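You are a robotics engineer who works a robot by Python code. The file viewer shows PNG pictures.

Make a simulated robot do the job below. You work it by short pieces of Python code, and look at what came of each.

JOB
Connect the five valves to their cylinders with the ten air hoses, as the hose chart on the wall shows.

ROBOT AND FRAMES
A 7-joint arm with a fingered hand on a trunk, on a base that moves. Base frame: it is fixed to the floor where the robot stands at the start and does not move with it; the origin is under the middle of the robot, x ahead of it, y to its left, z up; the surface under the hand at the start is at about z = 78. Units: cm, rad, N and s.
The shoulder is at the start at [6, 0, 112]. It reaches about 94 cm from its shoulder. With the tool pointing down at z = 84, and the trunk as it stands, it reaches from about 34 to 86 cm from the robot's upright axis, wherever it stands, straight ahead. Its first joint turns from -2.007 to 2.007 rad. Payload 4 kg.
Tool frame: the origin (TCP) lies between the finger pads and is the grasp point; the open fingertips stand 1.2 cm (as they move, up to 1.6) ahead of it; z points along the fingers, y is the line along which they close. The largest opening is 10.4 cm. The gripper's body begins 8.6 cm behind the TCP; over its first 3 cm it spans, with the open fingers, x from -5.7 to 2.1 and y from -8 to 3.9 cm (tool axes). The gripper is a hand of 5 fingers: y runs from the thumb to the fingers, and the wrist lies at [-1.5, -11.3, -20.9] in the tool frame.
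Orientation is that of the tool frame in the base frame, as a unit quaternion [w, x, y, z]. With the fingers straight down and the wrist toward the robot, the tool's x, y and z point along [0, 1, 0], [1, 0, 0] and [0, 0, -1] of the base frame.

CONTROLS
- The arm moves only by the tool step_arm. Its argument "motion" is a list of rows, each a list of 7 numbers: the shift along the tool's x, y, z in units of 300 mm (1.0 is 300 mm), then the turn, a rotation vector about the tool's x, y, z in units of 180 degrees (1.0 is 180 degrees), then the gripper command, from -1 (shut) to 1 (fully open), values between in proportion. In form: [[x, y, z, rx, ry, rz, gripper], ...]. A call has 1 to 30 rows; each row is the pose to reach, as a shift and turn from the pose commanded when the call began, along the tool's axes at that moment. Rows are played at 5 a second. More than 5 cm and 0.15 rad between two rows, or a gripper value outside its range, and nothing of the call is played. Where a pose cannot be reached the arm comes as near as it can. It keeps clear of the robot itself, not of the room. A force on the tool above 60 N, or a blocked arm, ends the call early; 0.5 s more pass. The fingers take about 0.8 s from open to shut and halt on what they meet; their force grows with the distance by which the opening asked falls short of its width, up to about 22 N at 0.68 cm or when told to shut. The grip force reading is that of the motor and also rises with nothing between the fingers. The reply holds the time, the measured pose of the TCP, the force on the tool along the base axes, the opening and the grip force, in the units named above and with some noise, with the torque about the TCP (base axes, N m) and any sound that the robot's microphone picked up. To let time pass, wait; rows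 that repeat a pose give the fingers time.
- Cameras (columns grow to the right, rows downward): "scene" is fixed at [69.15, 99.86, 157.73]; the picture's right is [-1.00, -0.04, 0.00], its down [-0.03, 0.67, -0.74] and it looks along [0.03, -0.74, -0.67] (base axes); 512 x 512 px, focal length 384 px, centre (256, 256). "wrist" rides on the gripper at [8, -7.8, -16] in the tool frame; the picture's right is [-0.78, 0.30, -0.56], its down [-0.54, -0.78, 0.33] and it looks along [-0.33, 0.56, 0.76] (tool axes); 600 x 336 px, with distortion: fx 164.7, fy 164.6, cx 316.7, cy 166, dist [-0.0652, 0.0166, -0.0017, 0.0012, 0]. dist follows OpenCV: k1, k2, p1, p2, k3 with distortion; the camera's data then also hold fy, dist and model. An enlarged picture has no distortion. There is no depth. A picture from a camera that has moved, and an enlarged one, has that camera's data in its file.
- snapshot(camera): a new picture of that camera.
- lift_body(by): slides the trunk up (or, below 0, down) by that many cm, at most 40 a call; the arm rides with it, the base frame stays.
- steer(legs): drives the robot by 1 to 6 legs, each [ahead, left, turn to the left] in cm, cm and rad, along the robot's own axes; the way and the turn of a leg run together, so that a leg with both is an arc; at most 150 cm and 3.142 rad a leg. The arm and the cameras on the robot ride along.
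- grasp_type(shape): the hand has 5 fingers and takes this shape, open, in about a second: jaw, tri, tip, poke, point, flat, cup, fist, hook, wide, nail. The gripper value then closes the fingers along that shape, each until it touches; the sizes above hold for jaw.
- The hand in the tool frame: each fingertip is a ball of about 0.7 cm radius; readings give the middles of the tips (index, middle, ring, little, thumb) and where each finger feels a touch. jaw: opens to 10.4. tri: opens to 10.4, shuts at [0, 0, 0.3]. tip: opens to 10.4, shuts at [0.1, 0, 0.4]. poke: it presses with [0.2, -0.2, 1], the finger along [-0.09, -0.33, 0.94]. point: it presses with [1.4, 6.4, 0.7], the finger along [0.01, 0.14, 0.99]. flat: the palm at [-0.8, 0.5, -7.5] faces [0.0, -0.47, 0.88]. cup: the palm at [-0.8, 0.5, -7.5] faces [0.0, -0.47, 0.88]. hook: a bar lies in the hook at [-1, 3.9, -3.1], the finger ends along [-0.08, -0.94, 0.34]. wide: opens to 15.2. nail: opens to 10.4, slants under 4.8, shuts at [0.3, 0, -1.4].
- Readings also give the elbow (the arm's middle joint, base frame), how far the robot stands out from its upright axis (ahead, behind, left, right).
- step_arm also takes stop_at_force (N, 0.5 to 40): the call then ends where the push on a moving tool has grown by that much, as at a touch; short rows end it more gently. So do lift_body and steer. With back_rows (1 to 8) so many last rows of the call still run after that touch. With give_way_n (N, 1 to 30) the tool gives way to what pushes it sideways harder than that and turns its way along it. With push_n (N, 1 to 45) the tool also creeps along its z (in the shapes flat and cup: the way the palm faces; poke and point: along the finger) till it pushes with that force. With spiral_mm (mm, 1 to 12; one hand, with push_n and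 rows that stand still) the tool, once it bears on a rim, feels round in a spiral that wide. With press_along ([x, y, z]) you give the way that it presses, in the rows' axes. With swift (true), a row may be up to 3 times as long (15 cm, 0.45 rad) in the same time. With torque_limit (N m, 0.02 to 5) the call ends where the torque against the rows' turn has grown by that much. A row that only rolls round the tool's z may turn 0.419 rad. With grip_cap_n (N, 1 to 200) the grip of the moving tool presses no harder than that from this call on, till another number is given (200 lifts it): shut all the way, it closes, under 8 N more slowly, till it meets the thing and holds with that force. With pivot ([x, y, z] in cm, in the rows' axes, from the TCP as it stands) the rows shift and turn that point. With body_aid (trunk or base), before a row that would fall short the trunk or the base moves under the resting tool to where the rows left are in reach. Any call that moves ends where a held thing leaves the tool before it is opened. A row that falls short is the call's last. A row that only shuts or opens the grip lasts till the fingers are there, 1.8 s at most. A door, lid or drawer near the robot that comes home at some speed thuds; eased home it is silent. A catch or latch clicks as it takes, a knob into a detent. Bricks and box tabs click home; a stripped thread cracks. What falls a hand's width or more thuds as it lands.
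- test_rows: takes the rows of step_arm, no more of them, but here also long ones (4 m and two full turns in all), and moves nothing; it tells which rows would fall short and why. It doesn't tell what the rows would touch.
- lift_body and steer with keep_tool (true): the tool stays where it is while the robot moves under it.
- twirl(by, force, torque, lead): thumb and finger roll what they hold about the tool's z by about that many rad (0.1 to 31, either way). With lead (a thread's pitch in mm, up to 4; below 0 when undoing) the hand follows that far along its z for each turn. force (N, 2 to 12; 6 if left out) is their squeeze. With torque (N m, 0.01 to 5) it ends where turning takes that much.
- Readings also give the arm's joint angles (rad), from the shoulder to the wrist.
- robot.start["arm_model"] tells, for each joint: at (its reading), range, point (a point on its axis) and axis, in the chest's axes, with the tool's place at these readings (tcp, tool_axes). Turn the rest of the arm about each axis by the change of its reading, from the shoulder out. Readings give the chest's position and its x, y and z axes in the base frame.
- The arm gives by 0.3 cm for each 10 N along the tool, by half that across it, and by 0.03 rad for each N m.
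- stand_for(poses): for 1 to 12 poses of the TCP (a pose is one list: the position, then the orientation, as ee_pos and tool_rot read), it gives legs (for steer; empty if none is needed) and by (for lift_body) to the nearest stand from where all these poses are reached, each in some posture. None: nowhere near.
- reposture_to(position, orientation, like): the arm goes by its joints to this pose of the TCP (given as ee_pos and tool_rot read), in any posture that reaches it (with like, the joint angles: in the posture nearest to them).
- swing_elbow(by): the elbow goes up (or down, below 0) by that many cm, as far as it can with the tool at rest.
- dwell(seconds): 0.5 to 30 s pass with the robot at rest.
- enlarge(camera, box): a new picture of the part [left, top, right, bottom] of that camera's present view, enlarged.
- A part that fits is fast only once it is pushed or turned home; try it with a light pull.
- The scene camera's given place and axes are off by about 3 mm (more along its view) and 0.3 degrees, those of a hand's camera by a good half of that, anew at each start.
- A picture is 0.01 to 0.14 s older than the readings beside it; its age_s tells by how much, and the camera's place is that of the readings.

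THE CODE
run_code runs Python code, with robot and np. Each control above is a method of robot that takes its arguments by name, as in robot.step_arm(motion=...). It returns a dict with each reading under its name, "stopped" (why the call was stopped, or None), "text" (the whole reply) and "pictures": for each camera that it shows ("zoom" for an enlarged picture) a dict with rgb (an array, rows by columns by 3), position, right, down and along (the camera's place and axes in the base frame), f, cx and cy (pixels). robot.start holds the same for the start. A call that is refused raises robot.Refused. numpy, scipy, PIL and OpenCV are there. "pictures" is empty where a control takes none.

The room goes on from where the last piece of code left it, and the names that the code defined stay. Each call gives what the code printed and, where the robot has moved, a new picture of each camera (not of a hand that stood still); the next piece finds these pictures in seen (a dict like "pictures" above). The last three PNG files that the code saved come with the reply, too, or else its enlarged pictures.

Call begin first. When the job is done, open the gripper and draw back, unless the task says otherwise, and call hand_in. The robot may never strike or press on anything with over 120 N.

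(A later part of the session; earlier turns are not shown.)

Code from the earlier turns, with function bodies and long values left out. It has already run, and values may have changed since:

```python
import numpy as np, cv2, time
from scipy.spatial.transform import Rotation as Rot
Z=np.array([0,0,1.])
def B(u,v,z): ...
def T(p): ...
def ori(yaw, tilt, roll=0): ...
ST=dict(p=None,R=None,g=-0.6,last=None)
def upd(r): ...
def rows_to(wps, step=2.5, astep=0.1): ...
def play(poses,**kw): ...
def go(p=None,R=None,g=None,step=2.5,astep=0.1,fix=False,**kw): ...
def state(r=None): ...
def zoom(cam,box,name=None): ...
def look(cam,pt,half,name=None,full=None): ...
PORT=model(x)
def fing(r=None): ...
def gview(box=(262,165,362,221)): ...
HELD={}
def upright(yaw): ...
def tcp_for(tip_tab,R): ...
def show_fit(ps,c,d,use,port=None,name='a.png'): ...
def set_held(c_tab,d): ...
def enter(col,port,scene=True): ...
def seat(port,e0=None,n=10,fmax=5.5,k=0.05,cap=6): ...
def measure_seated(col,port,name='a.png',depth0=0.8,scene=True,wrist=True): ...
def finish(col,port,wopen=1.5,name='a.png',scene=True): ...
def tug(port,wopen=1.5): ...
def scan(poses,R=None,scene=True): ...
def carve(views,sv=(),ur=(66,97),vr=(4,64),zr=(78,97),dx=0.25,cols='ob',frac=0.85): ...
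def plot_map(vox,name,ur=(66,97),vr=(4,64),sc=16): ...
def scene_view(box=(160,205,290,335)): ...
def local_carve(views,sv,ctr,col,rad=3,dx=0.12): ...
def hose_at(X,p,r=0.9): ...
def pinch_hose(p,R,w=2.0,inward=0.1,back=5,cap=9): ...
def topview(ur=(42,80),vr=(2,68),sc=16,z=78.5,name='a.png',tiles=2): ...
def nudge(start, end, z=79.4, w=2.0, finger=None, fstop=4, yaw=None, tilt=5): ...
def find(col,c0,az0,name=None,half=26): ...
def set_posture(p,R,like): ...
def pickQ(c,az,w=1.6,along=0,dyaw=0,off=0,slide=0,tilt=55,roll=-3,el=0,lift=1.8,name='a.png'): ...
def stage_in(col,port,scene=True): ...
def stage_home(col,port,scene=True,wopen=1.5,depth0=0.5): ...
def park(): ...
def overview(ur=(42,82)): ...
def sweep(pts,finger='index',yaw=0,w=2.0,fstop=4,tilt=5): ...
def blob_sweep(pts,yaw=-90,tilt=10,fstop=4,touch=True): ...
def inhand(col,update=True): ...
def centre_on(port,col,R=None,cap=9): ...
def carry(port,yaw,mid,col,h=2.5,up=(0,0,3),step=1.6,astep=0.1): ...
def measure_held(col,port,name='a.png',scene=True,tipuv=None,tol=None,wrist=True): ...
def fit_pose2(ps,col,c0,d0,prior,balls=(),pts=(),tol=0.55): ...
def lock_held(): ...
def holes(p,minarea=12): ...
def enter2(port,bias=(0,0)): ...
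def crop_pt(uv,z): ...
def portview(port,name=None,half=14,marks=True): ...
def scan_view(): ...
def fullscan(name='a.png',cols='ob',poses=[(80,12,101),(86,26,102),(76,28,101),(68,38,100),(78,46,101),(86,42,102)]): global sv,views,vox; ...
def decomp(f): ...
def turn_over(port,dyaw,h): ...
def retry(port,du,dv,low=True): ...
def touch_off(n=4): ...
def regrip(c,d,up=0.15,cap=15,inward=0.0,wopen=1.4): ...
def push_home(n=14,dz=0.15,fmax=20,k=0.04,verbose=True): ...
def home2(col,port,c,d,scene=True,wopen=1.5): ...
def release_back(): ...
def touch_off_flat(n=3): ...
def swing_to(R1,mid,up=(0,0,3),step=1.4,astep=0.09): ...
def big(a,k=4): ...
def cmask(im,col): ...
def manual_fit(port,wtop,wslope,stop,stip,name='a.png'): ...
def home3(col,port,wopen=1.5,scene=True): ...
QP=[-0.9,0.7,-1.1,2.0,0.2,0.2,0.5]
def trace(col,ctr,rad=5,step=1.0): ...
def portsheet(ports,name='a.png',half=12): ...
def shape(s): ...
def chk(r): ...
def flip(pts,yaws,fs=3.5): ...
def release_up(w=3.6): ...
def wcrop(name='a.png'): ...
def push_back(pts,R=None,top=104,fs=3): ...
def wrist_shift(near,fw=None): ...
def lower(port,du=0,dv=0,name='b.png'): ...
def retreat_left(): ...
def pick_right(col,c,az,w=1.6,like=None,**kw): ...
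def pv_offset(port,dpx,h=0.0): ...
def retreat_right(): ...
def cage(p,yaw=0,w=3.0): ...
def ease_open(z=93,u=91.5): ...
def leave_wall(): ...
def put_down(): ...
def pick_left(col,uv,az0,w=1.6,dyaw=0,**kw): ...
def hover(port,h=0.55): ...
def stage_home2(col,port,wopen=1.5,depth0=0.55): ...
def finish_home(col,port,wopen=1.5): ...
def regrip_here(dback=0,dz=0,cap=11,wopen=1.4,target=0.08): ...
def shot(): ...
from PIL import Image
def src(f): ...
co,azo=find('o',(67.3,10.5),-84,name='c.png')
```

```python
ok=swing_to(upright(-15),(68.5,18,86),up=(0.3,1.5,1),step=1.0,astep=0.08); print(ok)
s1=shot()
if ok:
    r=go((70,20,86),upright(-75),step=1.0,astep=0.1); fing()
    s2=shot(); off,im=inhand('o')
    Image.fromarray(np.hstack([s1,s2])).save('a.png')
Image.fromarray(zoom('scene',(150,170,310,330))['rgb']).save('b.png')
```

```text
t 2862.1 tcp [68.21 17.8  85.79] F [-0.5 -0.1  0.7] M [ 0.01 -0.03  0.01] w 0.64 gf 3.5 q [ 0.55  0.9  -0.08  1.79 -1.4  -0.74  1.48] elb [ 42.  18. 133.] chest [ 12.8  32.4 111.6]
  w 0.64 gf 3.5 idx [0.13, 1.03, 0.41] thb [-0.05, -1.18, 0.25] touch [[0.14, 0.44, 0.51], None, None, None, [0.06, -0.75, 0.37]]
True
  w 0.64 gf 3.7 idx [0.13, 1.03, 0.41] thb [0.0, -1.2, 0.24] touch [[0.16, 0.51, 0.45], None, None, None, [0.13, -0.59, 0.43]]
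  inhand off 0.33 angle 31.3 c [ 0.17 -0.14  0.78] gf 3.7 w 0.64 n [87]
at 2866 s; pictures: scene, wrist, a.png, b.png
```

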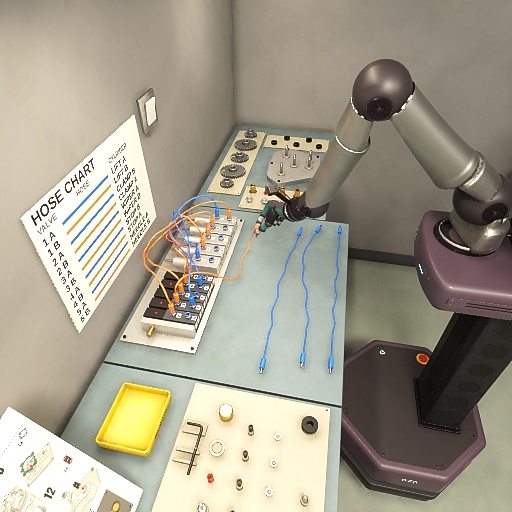

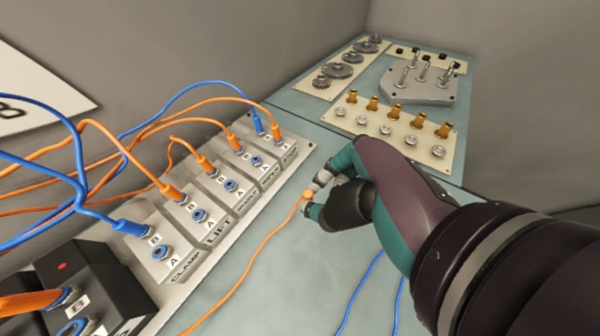

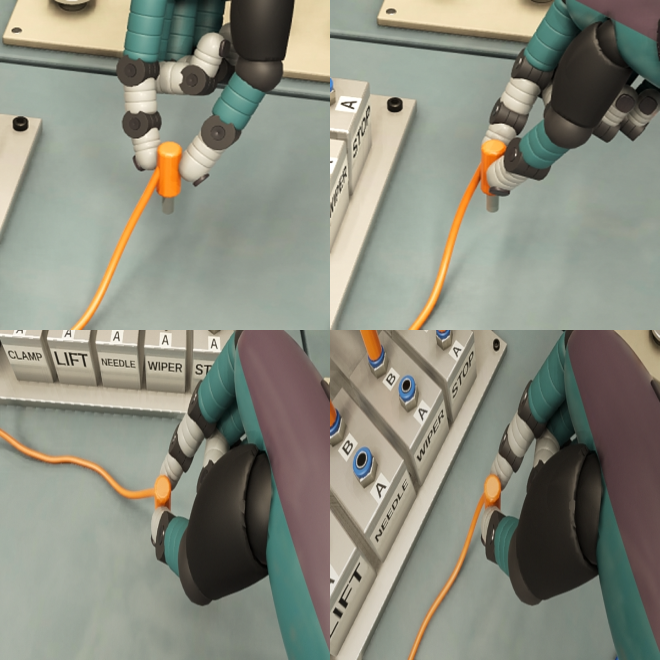

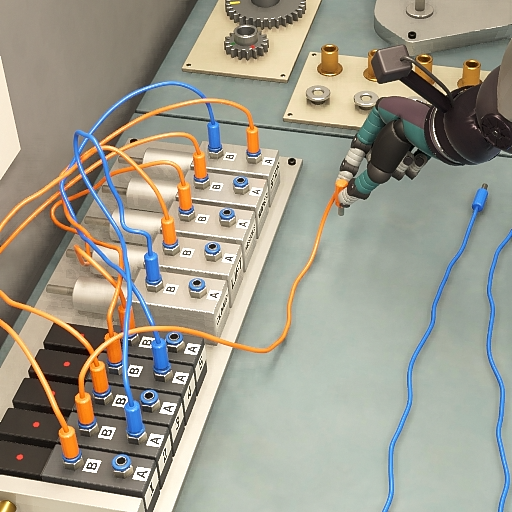

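```python
ok=swing_to(ori(-22,-55,-3),(67.5,13,86),up=(-0.5,-1.5,0),step=1.0,astep=0.08); print(ok)
s1=shot(); upd(robot.dwell(seconds=2)); fing(); s2=shot()
Image.fromarray(np.hstack([s1,s2])).save('a.png')
Image.fromarray(gview()['rgb']).save('b.png')
```

```text
t 2871.0 tcp [67.27 12.96 85.83] F [ 0.1 -0.3 -1.1] M [ 0.03  0.02 -0.03] w 0.64 gf 2.9 q [-0.83  1.57 -1.18  1.73  0.32  0.26  0.3 ] elb [ 42.  58. 112.] chest [ 12.6  32.5 111.5]
  w 0.64 gf 2.9 idx [0.13, 1.03, 0.41] thb [0.0, -1.2, 0.24] touch [[0.2, 0.52, 0.48], None, None, None, [0.12, -0.7, 0.38]]
True
  w 0.64 gf 3.7 idx [0.13, 1.03, 0.41] thb [0.0, -1.2, 0.24] touch [[0.21, 0.48, 0.46], None, None, None, [0.1, -0.72, 0.42]]
at 2873 s; pictures: scene, wrist, a.png, b.png
```

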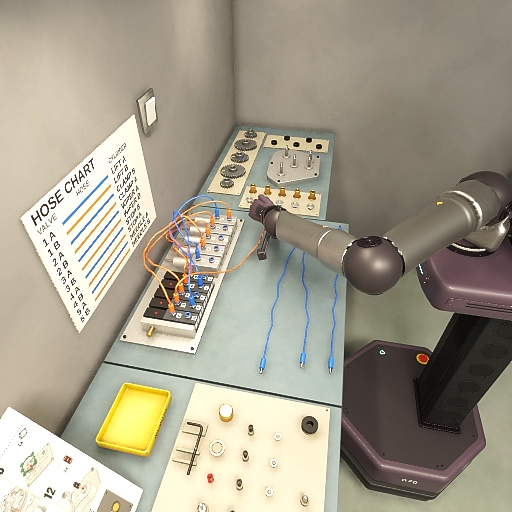

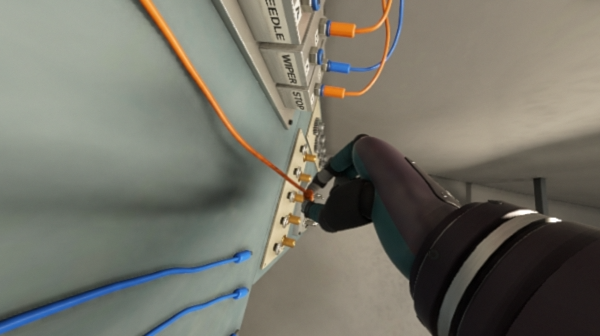

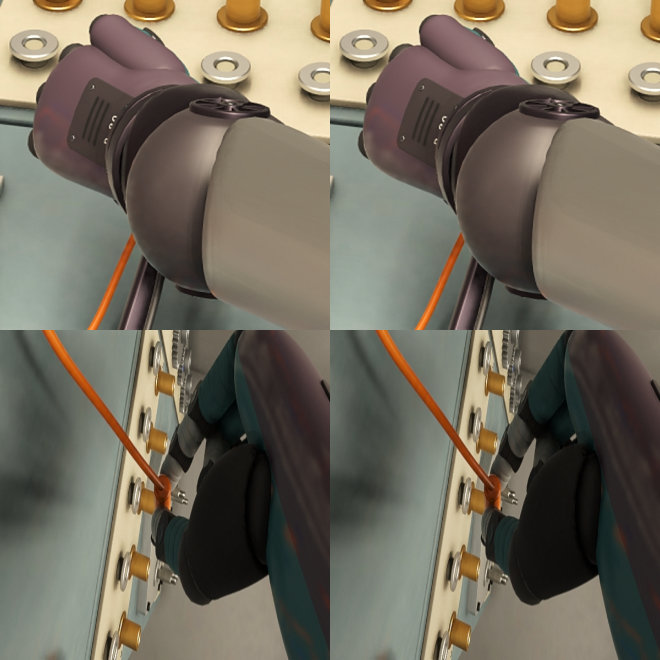

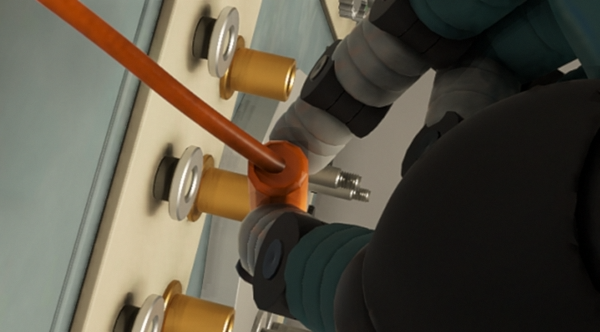

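```python
ims=[]
r=go((66.2,10,86),ori(-24,-62,-3),step=0.6,stop_at_force=2); upd(robot.dwell(seconds=1)); fing(); ims.append(gview()['rgb'][:,100:450])
r=go((67.8,14,86),ori(-22,-50,-3),step=1.0); upd(robot.dwell(seconds=0.5)); fing(); ims.append(gview()['rgb'][:,100:450])
Image.fromarray(np.hstack(ims)).save('a.png'); state()
```

```text
w 0.64 gf 3.3 idx [0.13, 1.03, 0.41] thb [0.0, -1.2, 0.24] touch [[0.21, 0.49, 0.47], None, None, None, [0.11, -0.63, 0.46]]
  w 0.64 gf 3.6 idx [0.13, 1.03, 0.41] thb [0.0, -1.2, 0.24] touch [[0.17, 0.51, 0.5], None, None, None, [0.12, -0.67, 0.37]]
t 2878.0 tcp [67.69 13.81 85.8 ] F [-0.   0.1  0.1] M [ 0.03 -0.01  0.  ] w 0.64 gf 3.6 q [-0.8   1.48 -1.14  1.75  0.33  0.22  0.28] elb [ 43.  58. 115.] chest [ 12.6  32.5 111.5]
at 2878 s; pictures: scene, wrist, a.png
```

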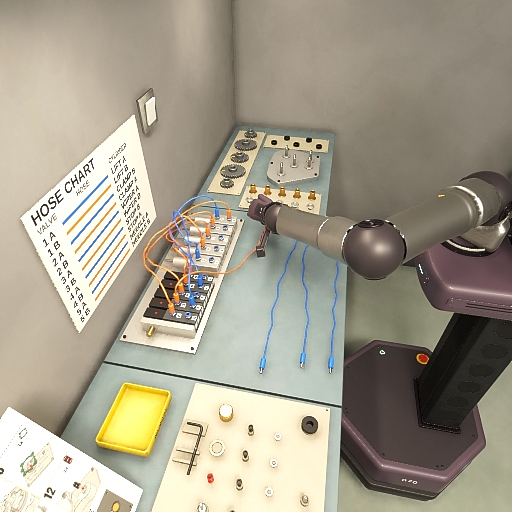

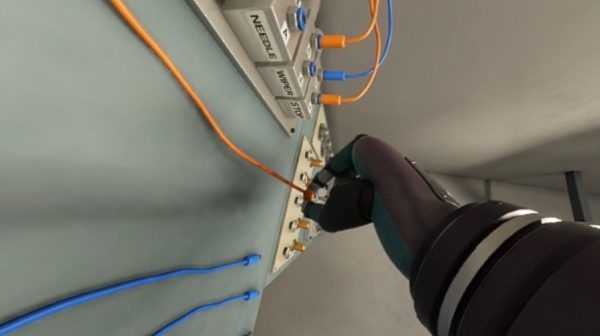

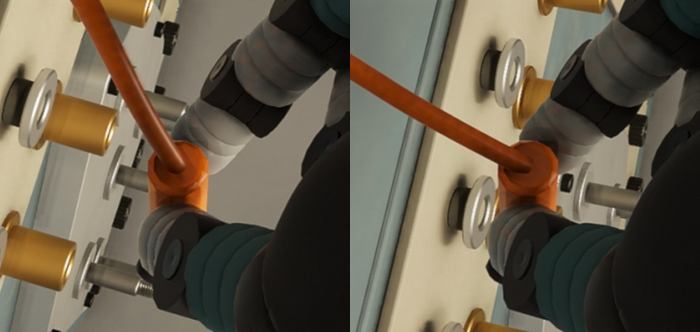

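```python
r=go((66.4,10.6,84.5),step=1.0)
ok=swing_to(upright(-105),(66.0,10.8,83.6),up=(0,0,0.1),step=1.0,astep=0.09); print(ok)
upd(robot.dwell(seconds=0.5))
Image.fromarray(shot()).save('a.png')
Image.fromarray(zoom('scene',(150,170,310,330))['rgb']).save('b.png')
```

```text
t 2884.4 tcp [65.71 10.81 83.42] F [-0.1  0.1  0. ] M [-0.    0.02  0.  ] w 0.64 gf 3.4 q [-0.56  1.25 -0.96  1.91  1.13  0.09  1.11] elb [ 46.  50. 122.] chest [ 12.6  32.5 111.5]
  w 0.64 gf 3.4 idx [0.13, 1.03, 0.41] thb [0.0, -1.2, 0.24] touch [[0.2, 0.47, 0.54], None, None, None, [0.1, -0.7, 0.46]]
True
at 2885 s; pictures: scene, wrist, a.png, b.png
```

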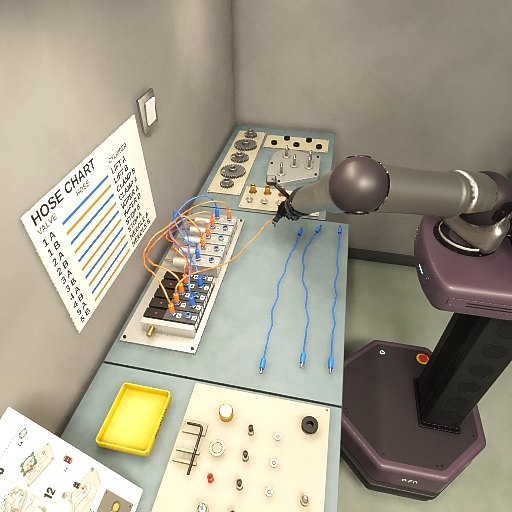

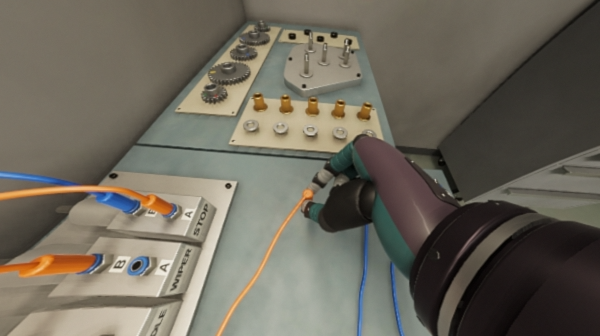

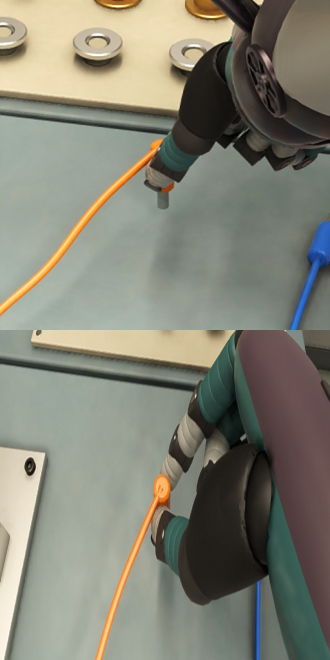

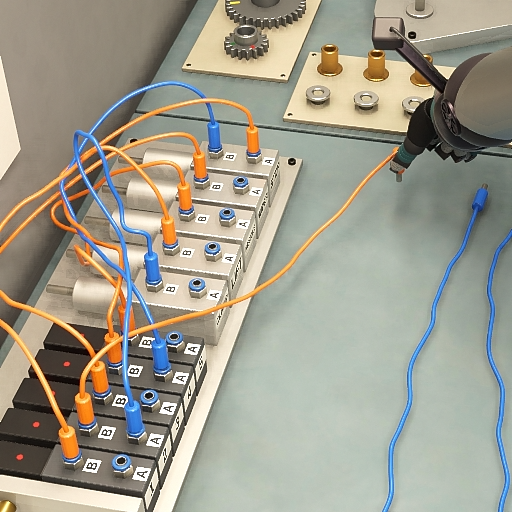

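```python
Rl=ori(-23,-57,-3)
ok=swing_to(Rl,(65.9,10.4,83.0),up=(0,0,0.3),step=1.0,astep=0.11); print(ok)
ims=[]
if ok:
    r=go((65.9,10.4,80.6),step=0.8,stop_at_force=2.5); upd(robot.dwell(seconds=1)); fing(); ims.append(gview()['rgb'][:,130:430])
    Image.fromarray(gview((200,20,400,260))['rgb']).save('b.png')
    dw=ST['R']@HELD['d']; Rr=Rot.from_rotvec(-dw*np.radians(20)).as_matrix()@Rl
    r=play(rows_to([(ST['p']+0.6*Z,Rr,-1)],1,0.13)); ims.append(gview()['rgb'][:,130:430])
    r=play(rows_to([(ST['p']-0.3*Z,Rl,-1)],1,0.13)); ims.append(gview()['rgb'][:,130:430])
    r=go((67.3,13.5,85),ori(-22,-50,-3),step=1.0); fing(); ims.append(gview()['rgb'][:,130:430])
    Image.fromarray(np.hstack(ims)).save('a.png'); state()
```

```text
t 2889.7 tcp [65.71 10.24 82.75] F [ 0.7  0.5 -0.5] M [ 0.01  0.   -0.01] w 0.64 gf 3.0 q [-0.79  1.66 -1.16  1.72  0.33  0.22  0.35] elb [ 43.  57. 108.] chest [ 12.6  32.5 111.5]
  w 0.64 gf 3.0 idx [0.13, 1.03, 0.41] thb [0.0, -1.2, 0.24] touch [[0.14, 0.46, 0.53], None, None, None, [0.09, -0.76, 0.37]]
True
  w 0.64 gf 3.0 idx [0.13, 1.03, 0.41] thb [0.0, -1.2, 0.24] touch [[0.22, 0.49, 0.52], None, None, None, [0.09, -0.69, 0.37]]
  w 0.63 gf 2.9 idx [0.13, 1.03, 0.41] thb [0.0, -1.2, 0.24] touch [[0.22, 0.45, 0.51], None, None, None, [0.07, -0.51, 0.39]]
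t 2896.2 tcp [67.11 13.45 84.72] F [ 0.  -0.7  0.6] M [-0.02 -0.    0.01] w 0.63 gf 2.9 q [-0.8   1.49 -1.12  1.76  0.3   0.19  0.31] elb [ 43.  57. 114.] chest [ 12.6  32.5 111.4]
at 2896 s; pictures: scene, wrist, b.png, a.png
```

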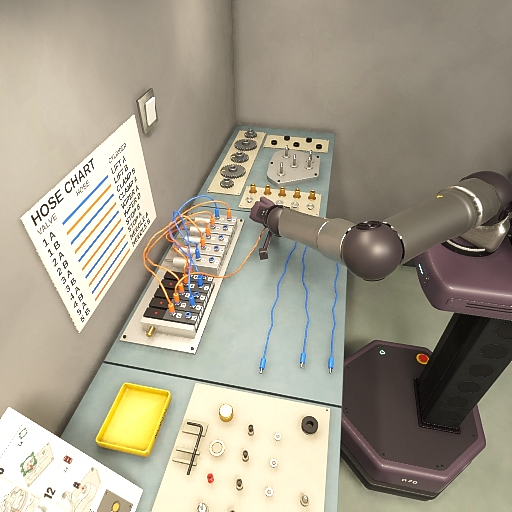

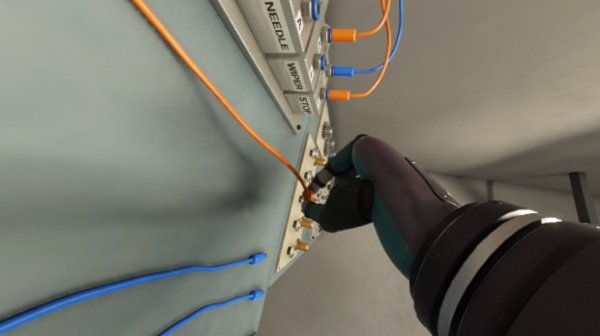

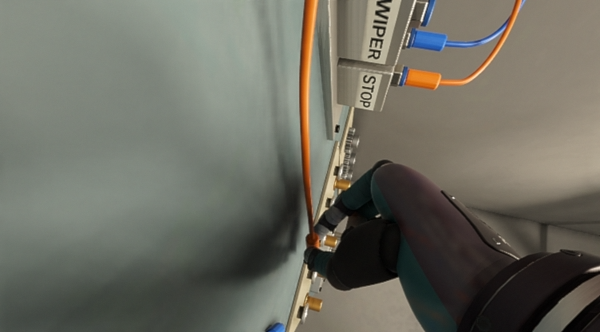

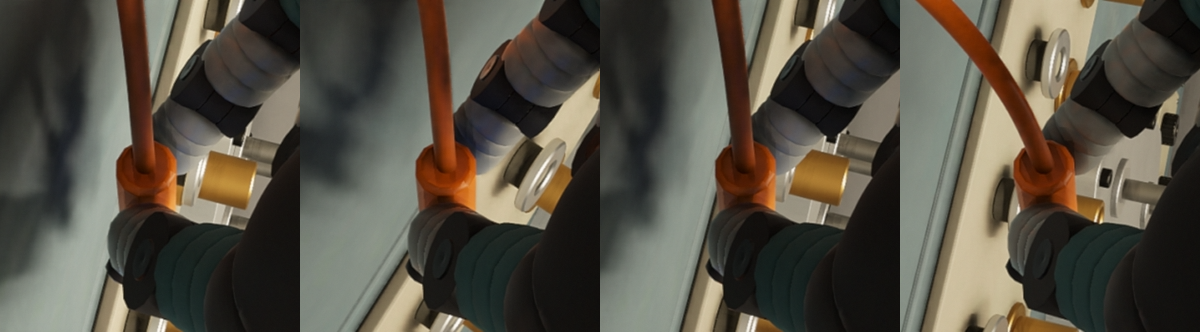

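```python
ok=swing_to(upright(-70),(69,19,88),up=(0.3,0.8,0.5),step=1.1,astep=0.1); print(ok)
s1=shot()
if ok:
    R1=upright(-78)
    r=play(rows_to([(B(73,22,95),R1,-1),(B(77,25,98),R1,-1)],1.7,0.08)); fing(); state()
    Image.fromarray(np.hstack([s1,shot()])).save('a.png')
Image.fromarray(zoom('scene',(145,175,295,325))['rgb']).save('b.png')
```

```text
t 2900.2 tcp [68.56 19.02 87.85] F [-0.7  0.3  0.3] M [0.02 0.   0.  ] w 0.63 gf 2.9 q [-0.11  0.76 -0.36  2.06  0.4  -0.4   0.92] elb [ 43.  35. 137.] chest [ 12.7  32.5 111.4]
  w 0.63 gf 2.9 idx [0.13, 1.03, 0.41] thb [0.0, -1.2, 0.24] touch [[0.19, 0.48, 0.45], None, None, None, [0.08, -0.55, 0.4]]
True
  w 0.63 gf 2.7 idx [0.13, 1.03, 0.41] thb [0.0, -1.2, 0.24] touch [[0.21, 0.48, 0.49], None, None, None, [0.19, -0.65, 0.39]]
t 2902.9 tcp [76.71 24.98 97.92] F [-0.2 -0.6  0.1] M [ 0.01 -0.02  0.01] w 0.63 gf 2.7 q [-0.8   0.96 -1.13  1.79  0.85  0.27  0.98] elb [ 38.  53. 132.] chest [ 12.8  32.4 111.5]
at 2903 s; pictures: scene, wrist, a.png, b.png
```

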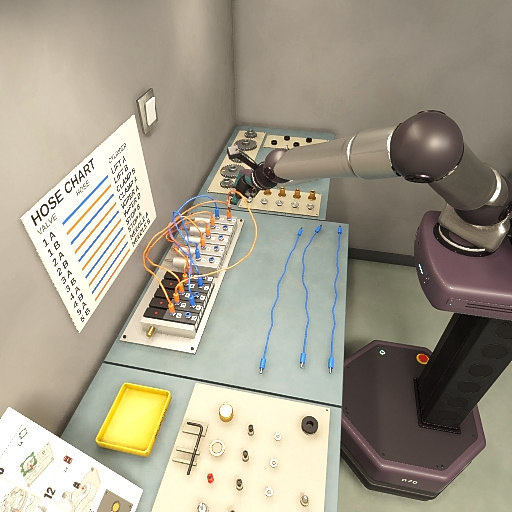

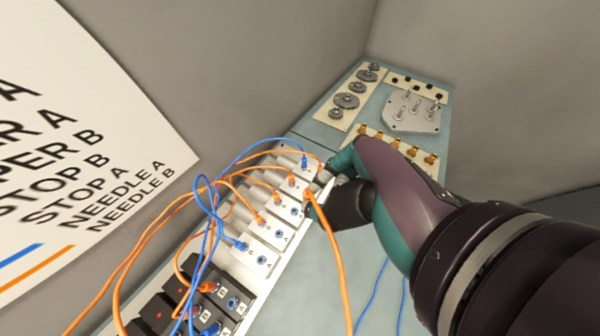

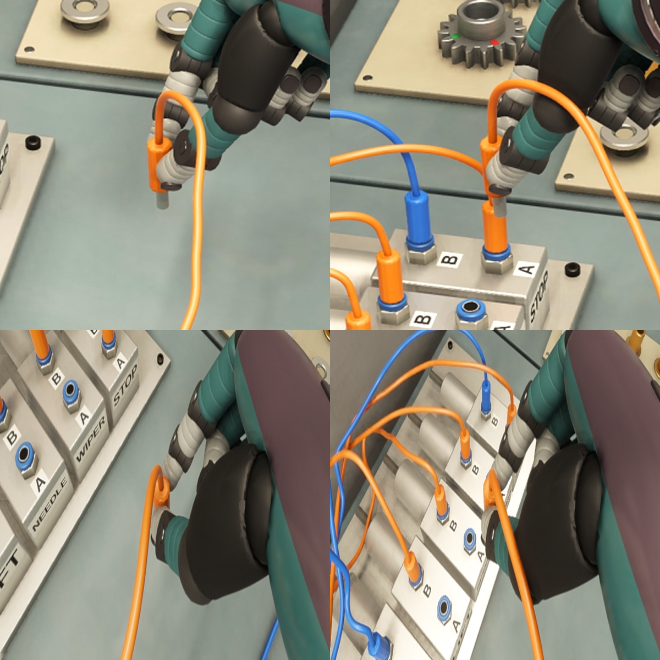

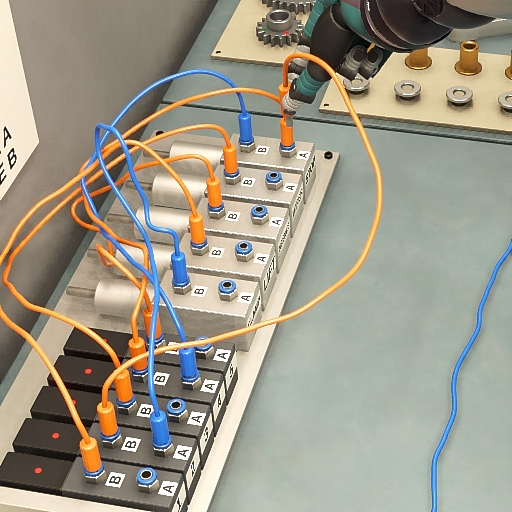

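```python
R1=upright(-80)
p1=tcp_for(PORT['CLAMPA']+[0,0,2.0],R1); print(p1)
r=play(rows_to([(B(78.5,30,94),R1,-1),(B(*p1),R1,-1)],1.4,0.08)); fing(); state()
Image.fromarray(zoom('scene',(145,185,285,325))['rgb']).save('b.png')
e,d=measure_held('o','CLAMPA')
```

```text
[80.133 33.825 89.219]
  w 0.63 gf 3.3 idx [0.13, 1.03, 0.41] thb [0.0, -1.2, 0.24] touch [[0.25, 0.43, 0.51], None, None, None, [0.07, -0.59, 0.4]]
t 2905.5 tcp [79.71 33.86 88.92] F [0.3 0.5 0.3] M [ 0.03 -0.01  0.  ] w 0.63 gf 3.3 q [-0.95  1.33 -1.17  1.61  0.9   0.4   1.35] elb [ 39.  60. 120.] chest [ 12.8  32.5 111.5]
  align 3 [-0.07  0.26 -0.07] res 0.018
  align 1 [ 0.03  0.02 -0.01] res 0.0
  tip-port [-0.73  0.15  1.68] lean [-4.8 -0.8] c [ 0.15 -0.04  0.72] d [-0.59   0.001  0.807] off 0.29 n [103, 35]
at 2906 s; pictures: scene, wrist, b.png, a.png
```

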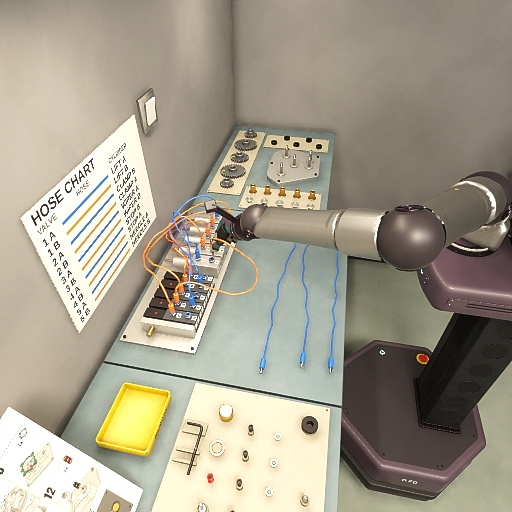

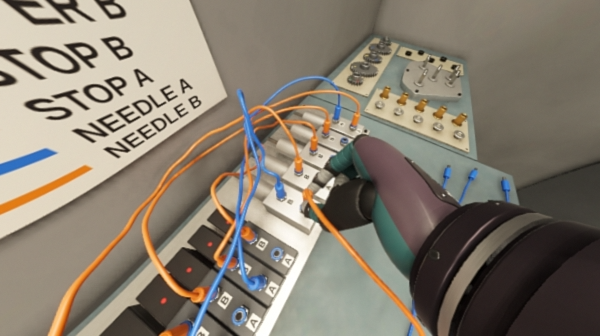

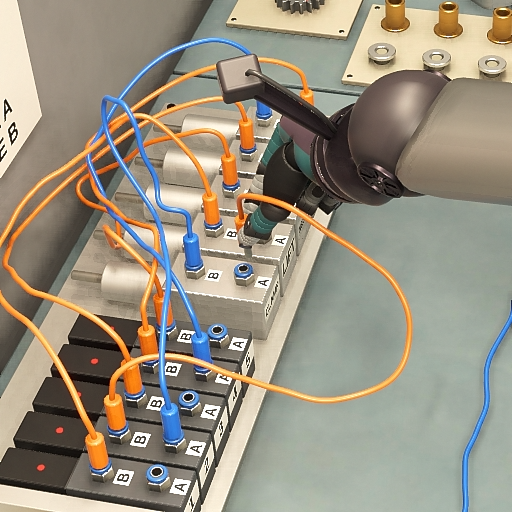

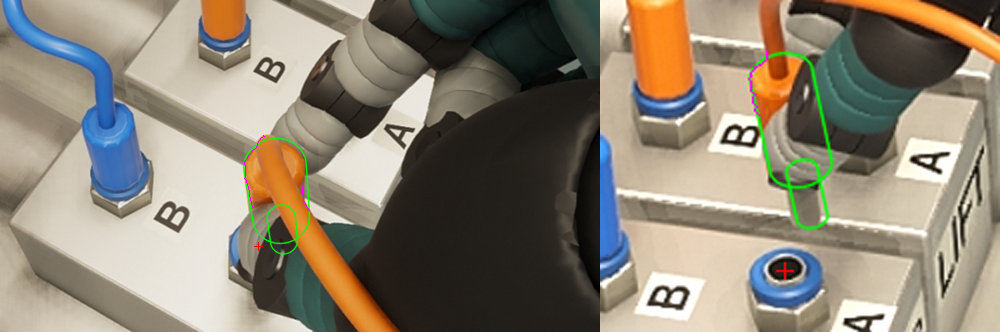

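```python
hover('CLAMPA',0.6); fing()
e,d=measure_held('o','CLAMPA')
```

```text
align 3 [-0.09  0.3   0.02] res 0.022
[ 0.04 -0.13  0.8 ]
  w 0.63 gf 3.0 idx [0.13, 1.03, 0.41] thb [0.0, -1.2, 0.24] touch [[0.17, 0.52, 0.49], None, None, None, [0.14, -0.56, 0.43]]
  align 3 [-0.09  0.3   0.02] res 0.022
  align 1 [ 0.03  0.03 -0.02] res 0.0
  tip-port [ 0.16 -0.1   0.73] lean [0.3 0.3] c [ 0.19 -0.05  0.83] d [-0.584 -0.     0.812] off 0.4 n [109, 36]
at 2907 s; pictures: scene, wrist, b.png, a.png
```

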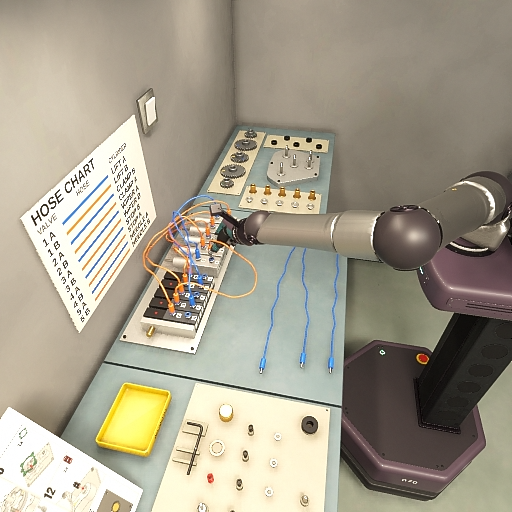

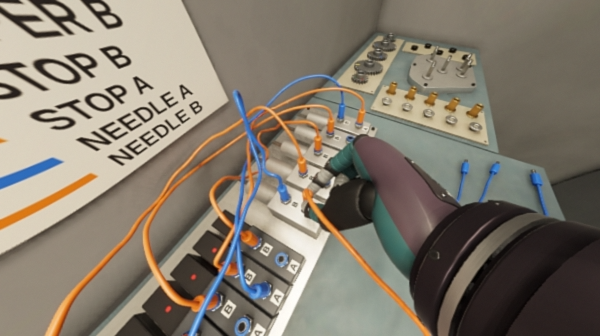

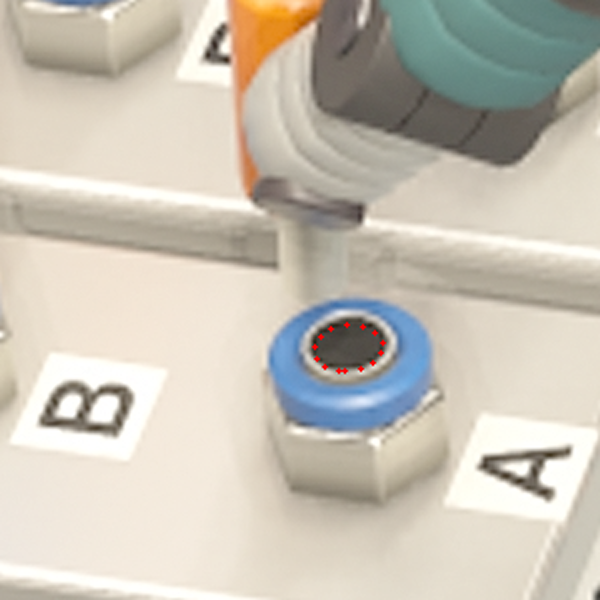

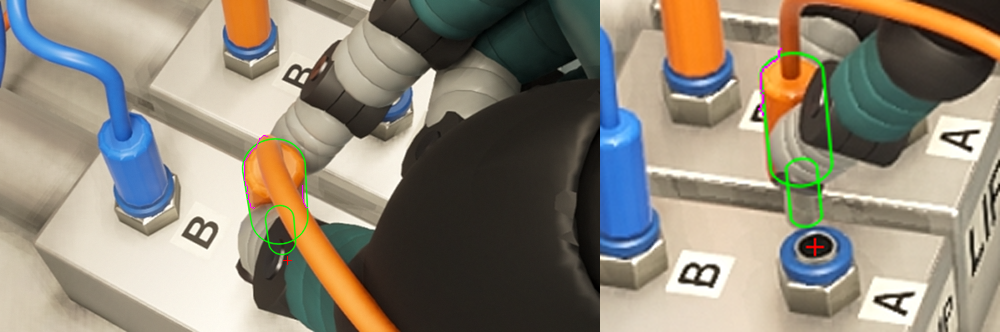

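```python
uv=pv_offset('CLAMPA',(-17,-34),0.7)
du,dv=-0.5*(uv[0]+0.2),-0.5*(uv[1]-0.1)
print(du,dv)
lower('CLAMPA',du,dv)
```

```text
J [[-54.7, -16.0, -4.6], [-7.5, 38.2, -42.0]] tip offset [ 0.27 -0.07]
-0.23576815518808705 0.08375354088176742
STOPPED: stopped in row 12: the force on the tool changed by as much as was asked; the commanded pose now lies on the row's line, as far along as the tool got
 lowered by 0.92 [-0.02  0.23 -0.08] [-0.8 -0.6  0.5]
  w 0.63 gf 3.3 idx [0.13, 1.03, 0.41] thb [0.0, -1.2, 0.24] touch [[0.16, 0.43, 0.48], None, None, None, [0.22, -0.6, 0.38]]
at 2910 s; pictures: scene, wrist, b.png
```

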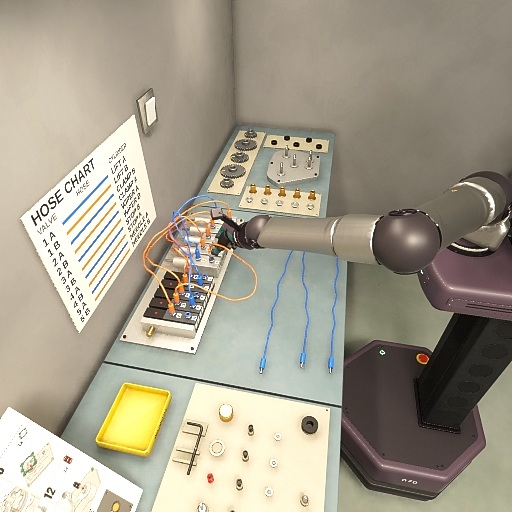

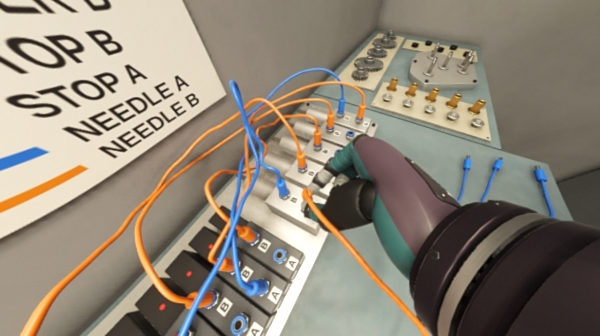

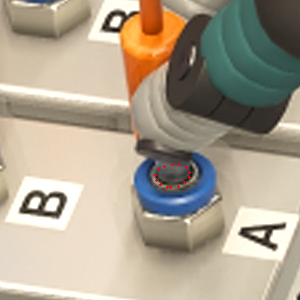

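```python
HELD['tight']=False
dep=seat('CLAMPA',(0,0),cap=6); print(dep); fing()
n,o=touch_off(2)
portview('CLAMPA','b.png',marks=False)
```

```text
seat [-0.   0.2 -0.1] [-0.4  0.2  1.1] 0.63 3.1 []
   seat [ 0.09  0.13 -0.22] [-0.3  0.1  2.5] 0.7 6.3 []
   seat [ 0.1   0.11 -0.27] [ 0.  -0.3  3.1] 0.71 5.8 []
   seat [-0.07  0.05 -0.46] [-0.7  0.4  4.4] 0.7 5.6 []
   seat [ 0.07  0.04 -0.46] [-0.3  0.5  2.8] 0.7 5.9 []
   seat [ 0.07 -0.06 -0.58] [-0.6  0.2  5.3] 0.72 5.7 []
   seat [-0.06 -0.08 -0.7 ] [-0.9  0.5  6.4] 0.73 6.2 []
0.704228717528494
  w 0.73 gf 6.2 idx [0.21, 0.92, 0.4] thb [0.1, -1.19, 0.32] touch [[0.22, 0.39, 0.42], None, None, None, [0.28, -0.63, 0.44]]
  touch normals [0.22 0.32] gf 5.9 w 0.73
at 2917 s; pictures: scene, wrist, b.png
```

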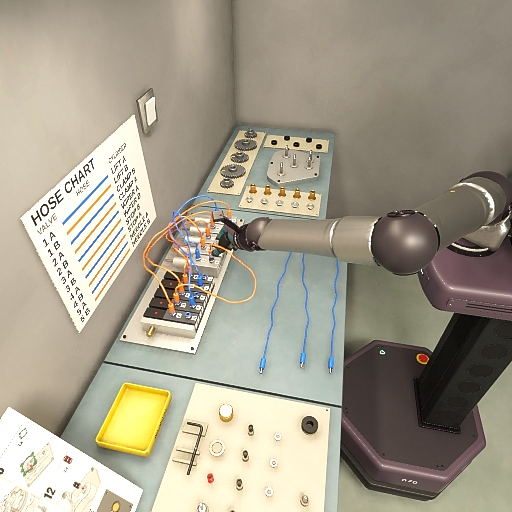

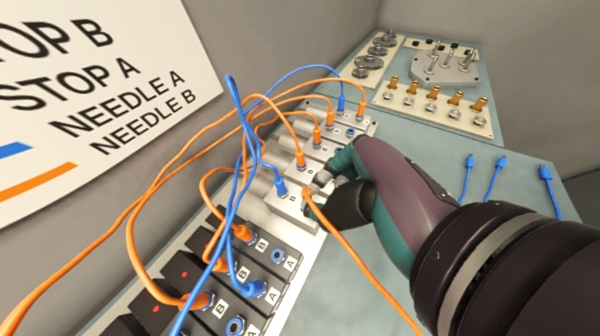

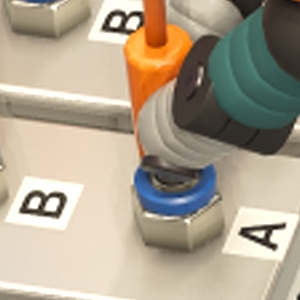

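```python
ok=stage_home2('o','CLAMPA',1.5,depth0=0.55); print(ok); state()
```

```text
align 2 [-0.14  0.12 -0.03] res 0.002
  align 0 [0. 0. 0.] res None
   CLAMPA tip-port [-0.01 -0.01 -0.56] lean [-0.3 -0.9] n [221, 90]
  touch normals [-0.2  -0.09] gf 4.0 w 0.7
  touch normals [0.04 0.33] gf 4.0 w 0.37
  w 0.42 gf 10.5 idx [0.07, 0.99, 0.56] thb [0.07, -1.17, 0.33] touch [[0.05, 0.57, 0.35], None, None, None, [-0.05, -0.65, 0.24]]
   [80.34 33.81 86.72] tips [80.6  34.01 86.46] F [0.2 0.7 1.6] 0.41 10.7 []
   [80.34 33.83 86.69] tips [80.67 34.03 86.46] F [-0.2  0.   3.4] 0.41 11.1 []
   [80.3  33.67 86.59] tips [80.63 33.87 86.38] F [0.  0.2 6.5] 0.41 11.2 []
   [80.44 33.99 86.45] tips [80.78 34.19 86.24] F [-0.4 -0.   7.9] 0.42 11.2 []
   [80.48 33.99 86.41] tips [80.81 34.19 86.2 ] F [-0.6  0.4  9.2] 0.42 10.6 []
   [80.39 33.93 86.37] tips [80.72 34.13 86.16] F [-0.5 -1.2 11.5] 0.42 11.1 []
   [80.39 33.76 86.21] tips [80.72 33.97 86.  ] F [ 0.  -0.6 10.7] 0.42 10.9 []
   [80.38 33.69 85.99] tips [80.77 33.9  85.81] F [-0.7  0.2  8.5] 0.42 11.3 ['heard: snap']
   [80.33 33.68 85.97] tips [80.73 33.9  85.79] F [-0.1  0.1  9.5] 0.42 10.7 []
  tug CLAMPA True [-0.   0.5 -3.6] rise 0.08 []
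RESULT CLAMPA snap True tug True
True
t 2947.5 tcp [78.35 33.32 86.84] F [-0.2  0.1  0.4] M [ 0.02 -0.01  0.04] w 1.76 gf 0.1 q [-0.94  1.31 -1.06  1.7   0.96  0.2   1.33] elb [ 38.  60. 120.] chest [ 12.8  32.6 111.5]
at 2948 s; pictures: scene, wrist, a.png, c.png
```

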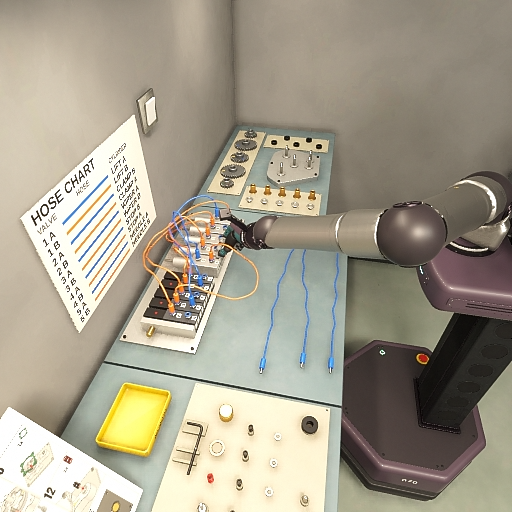

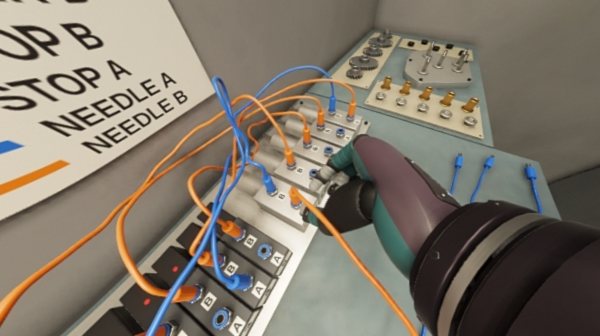

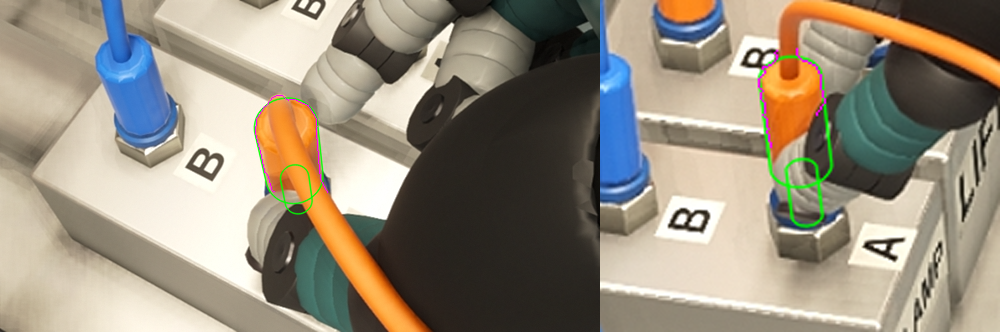

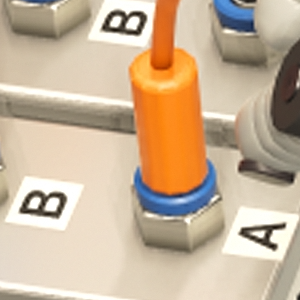

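```python
retreat_right(); upd(robot.dwell(seconds=0.5)); state()
set_posture((62,10,112),ori(-40,20),QP)
fullscan(cols='ob',poses=[(76,20,106),(62,26,103),(58,40,103),(72,50,106),(80,38,108),(66,38,106)])
```

```text
t 2961.3 tcp [ 63.87   3.98 105.91] F [ 0.3 -0.2 -0.2] M [0. 0. 0.] w 1.76 gf 0.0 q [ 1.02  0.38  0.36  1.79  0.5   0.37 -0.32] elb [ 25.  22. 144.] chest [ 12.6  32.3 111.6]
at 2982 s; pictures: scene, wrist, a.png, b.png
```

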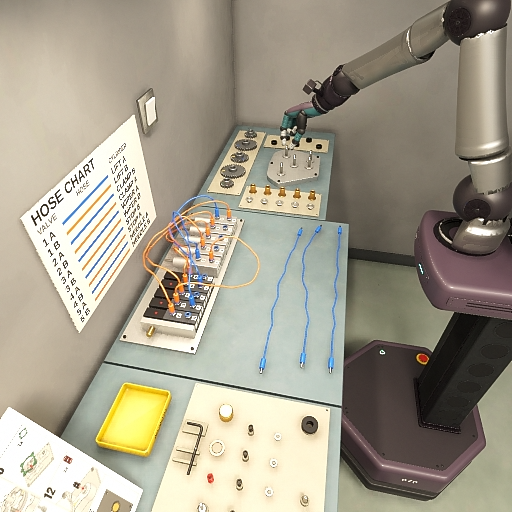

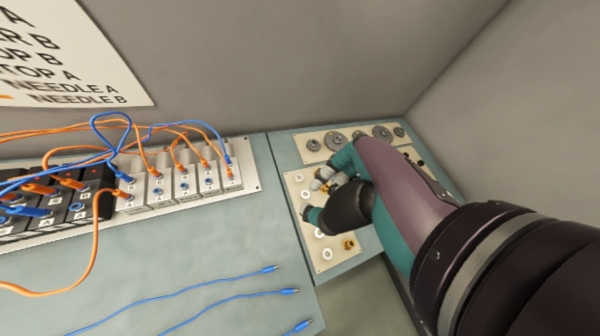

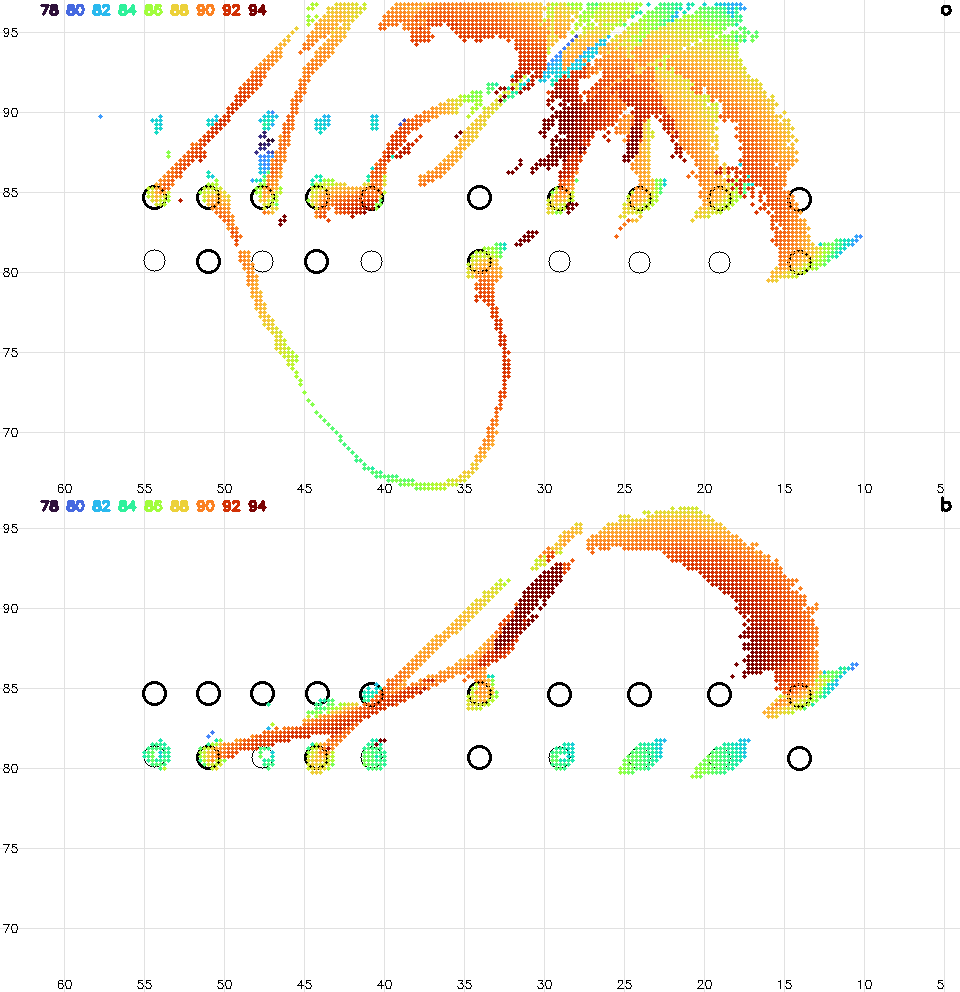

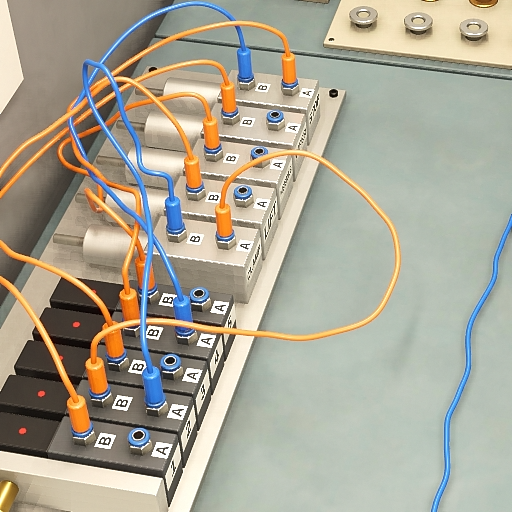

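```python
X=trace('o',(67.5,39,85),rad=5)
```

```text
o 34.5 109 [67.82 34.47 88.01] [0.22 0.1  0.39]
o 35.5 195 [66.97 35.49 86.8 ] [0.13 0.13 0.57]
o 36.5 127 [66.64 36.52 86.06] [0.11 0.1  0.49]
o 37.5 134 [66.64 37.47 85.41] [0.11 0.1  0.54]
o 38.5 158 [66.84 38.49 84.88] [0.12 0.13 0.47]
o 39.5 112 [67.09 39.52 84.51] [0.12 0.1  0.44]
o 40.5 62 [67.44 40.47 84.22] [0.11 0.1  0.35]
o 41.5 58 [68.14 41.5  84.26] [0.14 0.14 0.24]
o 42.5 36 [69.38 42.52 84.4 ] [0.14 0.1  0.22]
o 43.5 48 [70.46 43.47 84.74] [0.16 0.1  0.21]
at 2982 s; pictures: none, as the robot has not moved
```

```python
cage(np.array([66.9,39.0,83.8]))
Image.fromarray(zoom('scene',(170,200,300,330))['rgb']).save('a.png')
```

```text
at [ 0.04 -0.04 -0.26] [-0.2 -0.6  0. ]
  w 0.0 gf 5.1 idx [0.55, 0.31, 0.34] thb [-0.04, -0.99, 0.4] touch None
t 2997.4 tcp [66.89 38.93 83.91] F [0.5 0.1 0.1] M [-0.07  0.03 -0.02] w 0.0 gf 5.1 q [-0.16  0.85 -0.01  2.16  0.17 -0.87 -0.01] elb [ 45.  37. 134.] chest [ 12.7  32.6 111.5]
at 2997 s; pictures: scene, wrist, b.png, a.png
```

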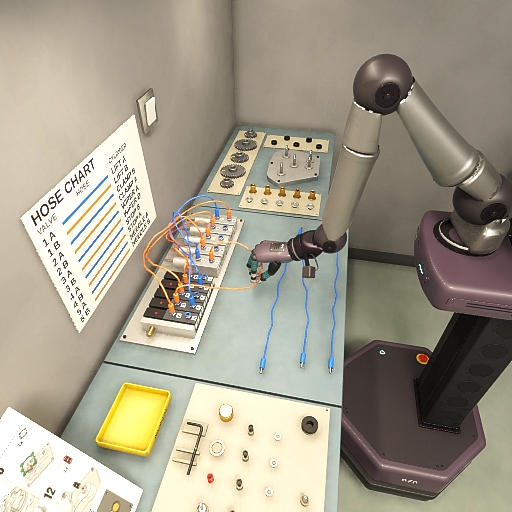

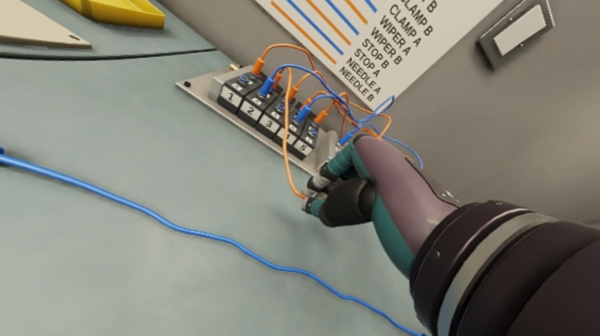

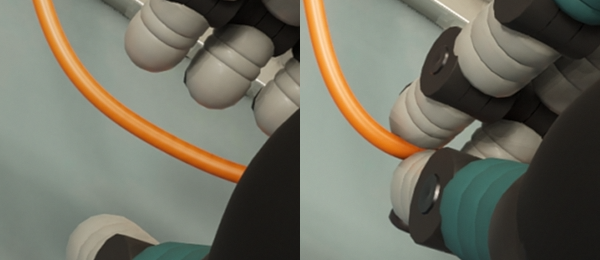

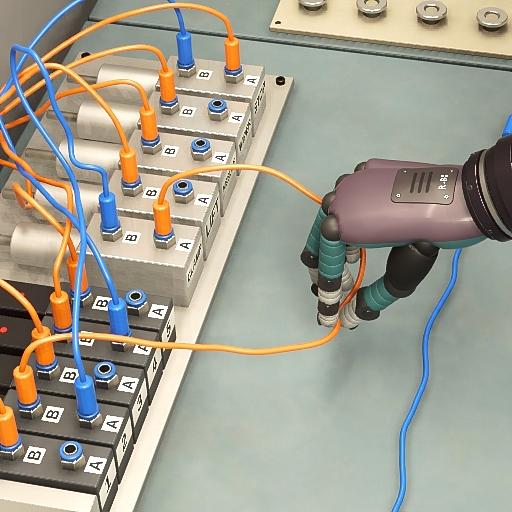

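```python
r=flip([(68,40,90),(74,42,98),(83,43,102.5)],[0]*3)
Image.fromarray(zoom('scene',(130,185,270,325))['rgb']).save('a.png')
Image.fromarray(gview((170,90,400,290))['rgb']).resize((1200,672),Image.LANCZOS).save('b.png')
```

```text
t 3008.5 tcp [ 82.95  42.76 102.4 ] F [-0.3  0.2  0. ] M [-0.    0.02  0.01] w 0.0 gf 5.1 q [-0.41  0.63 -0.3   1.64  0.53 -0.09 -0.3 ] elb [ 37.  41. 140.] chest [ 12.7  32.6 111.5]
  w 0.0 gf 5.1 idx [0.55, 0.31, 0.34] thb [0.01, -0.86, 0.41] touch None
at 3008 s; pictures: scene, wrist, a.png, b.png
```

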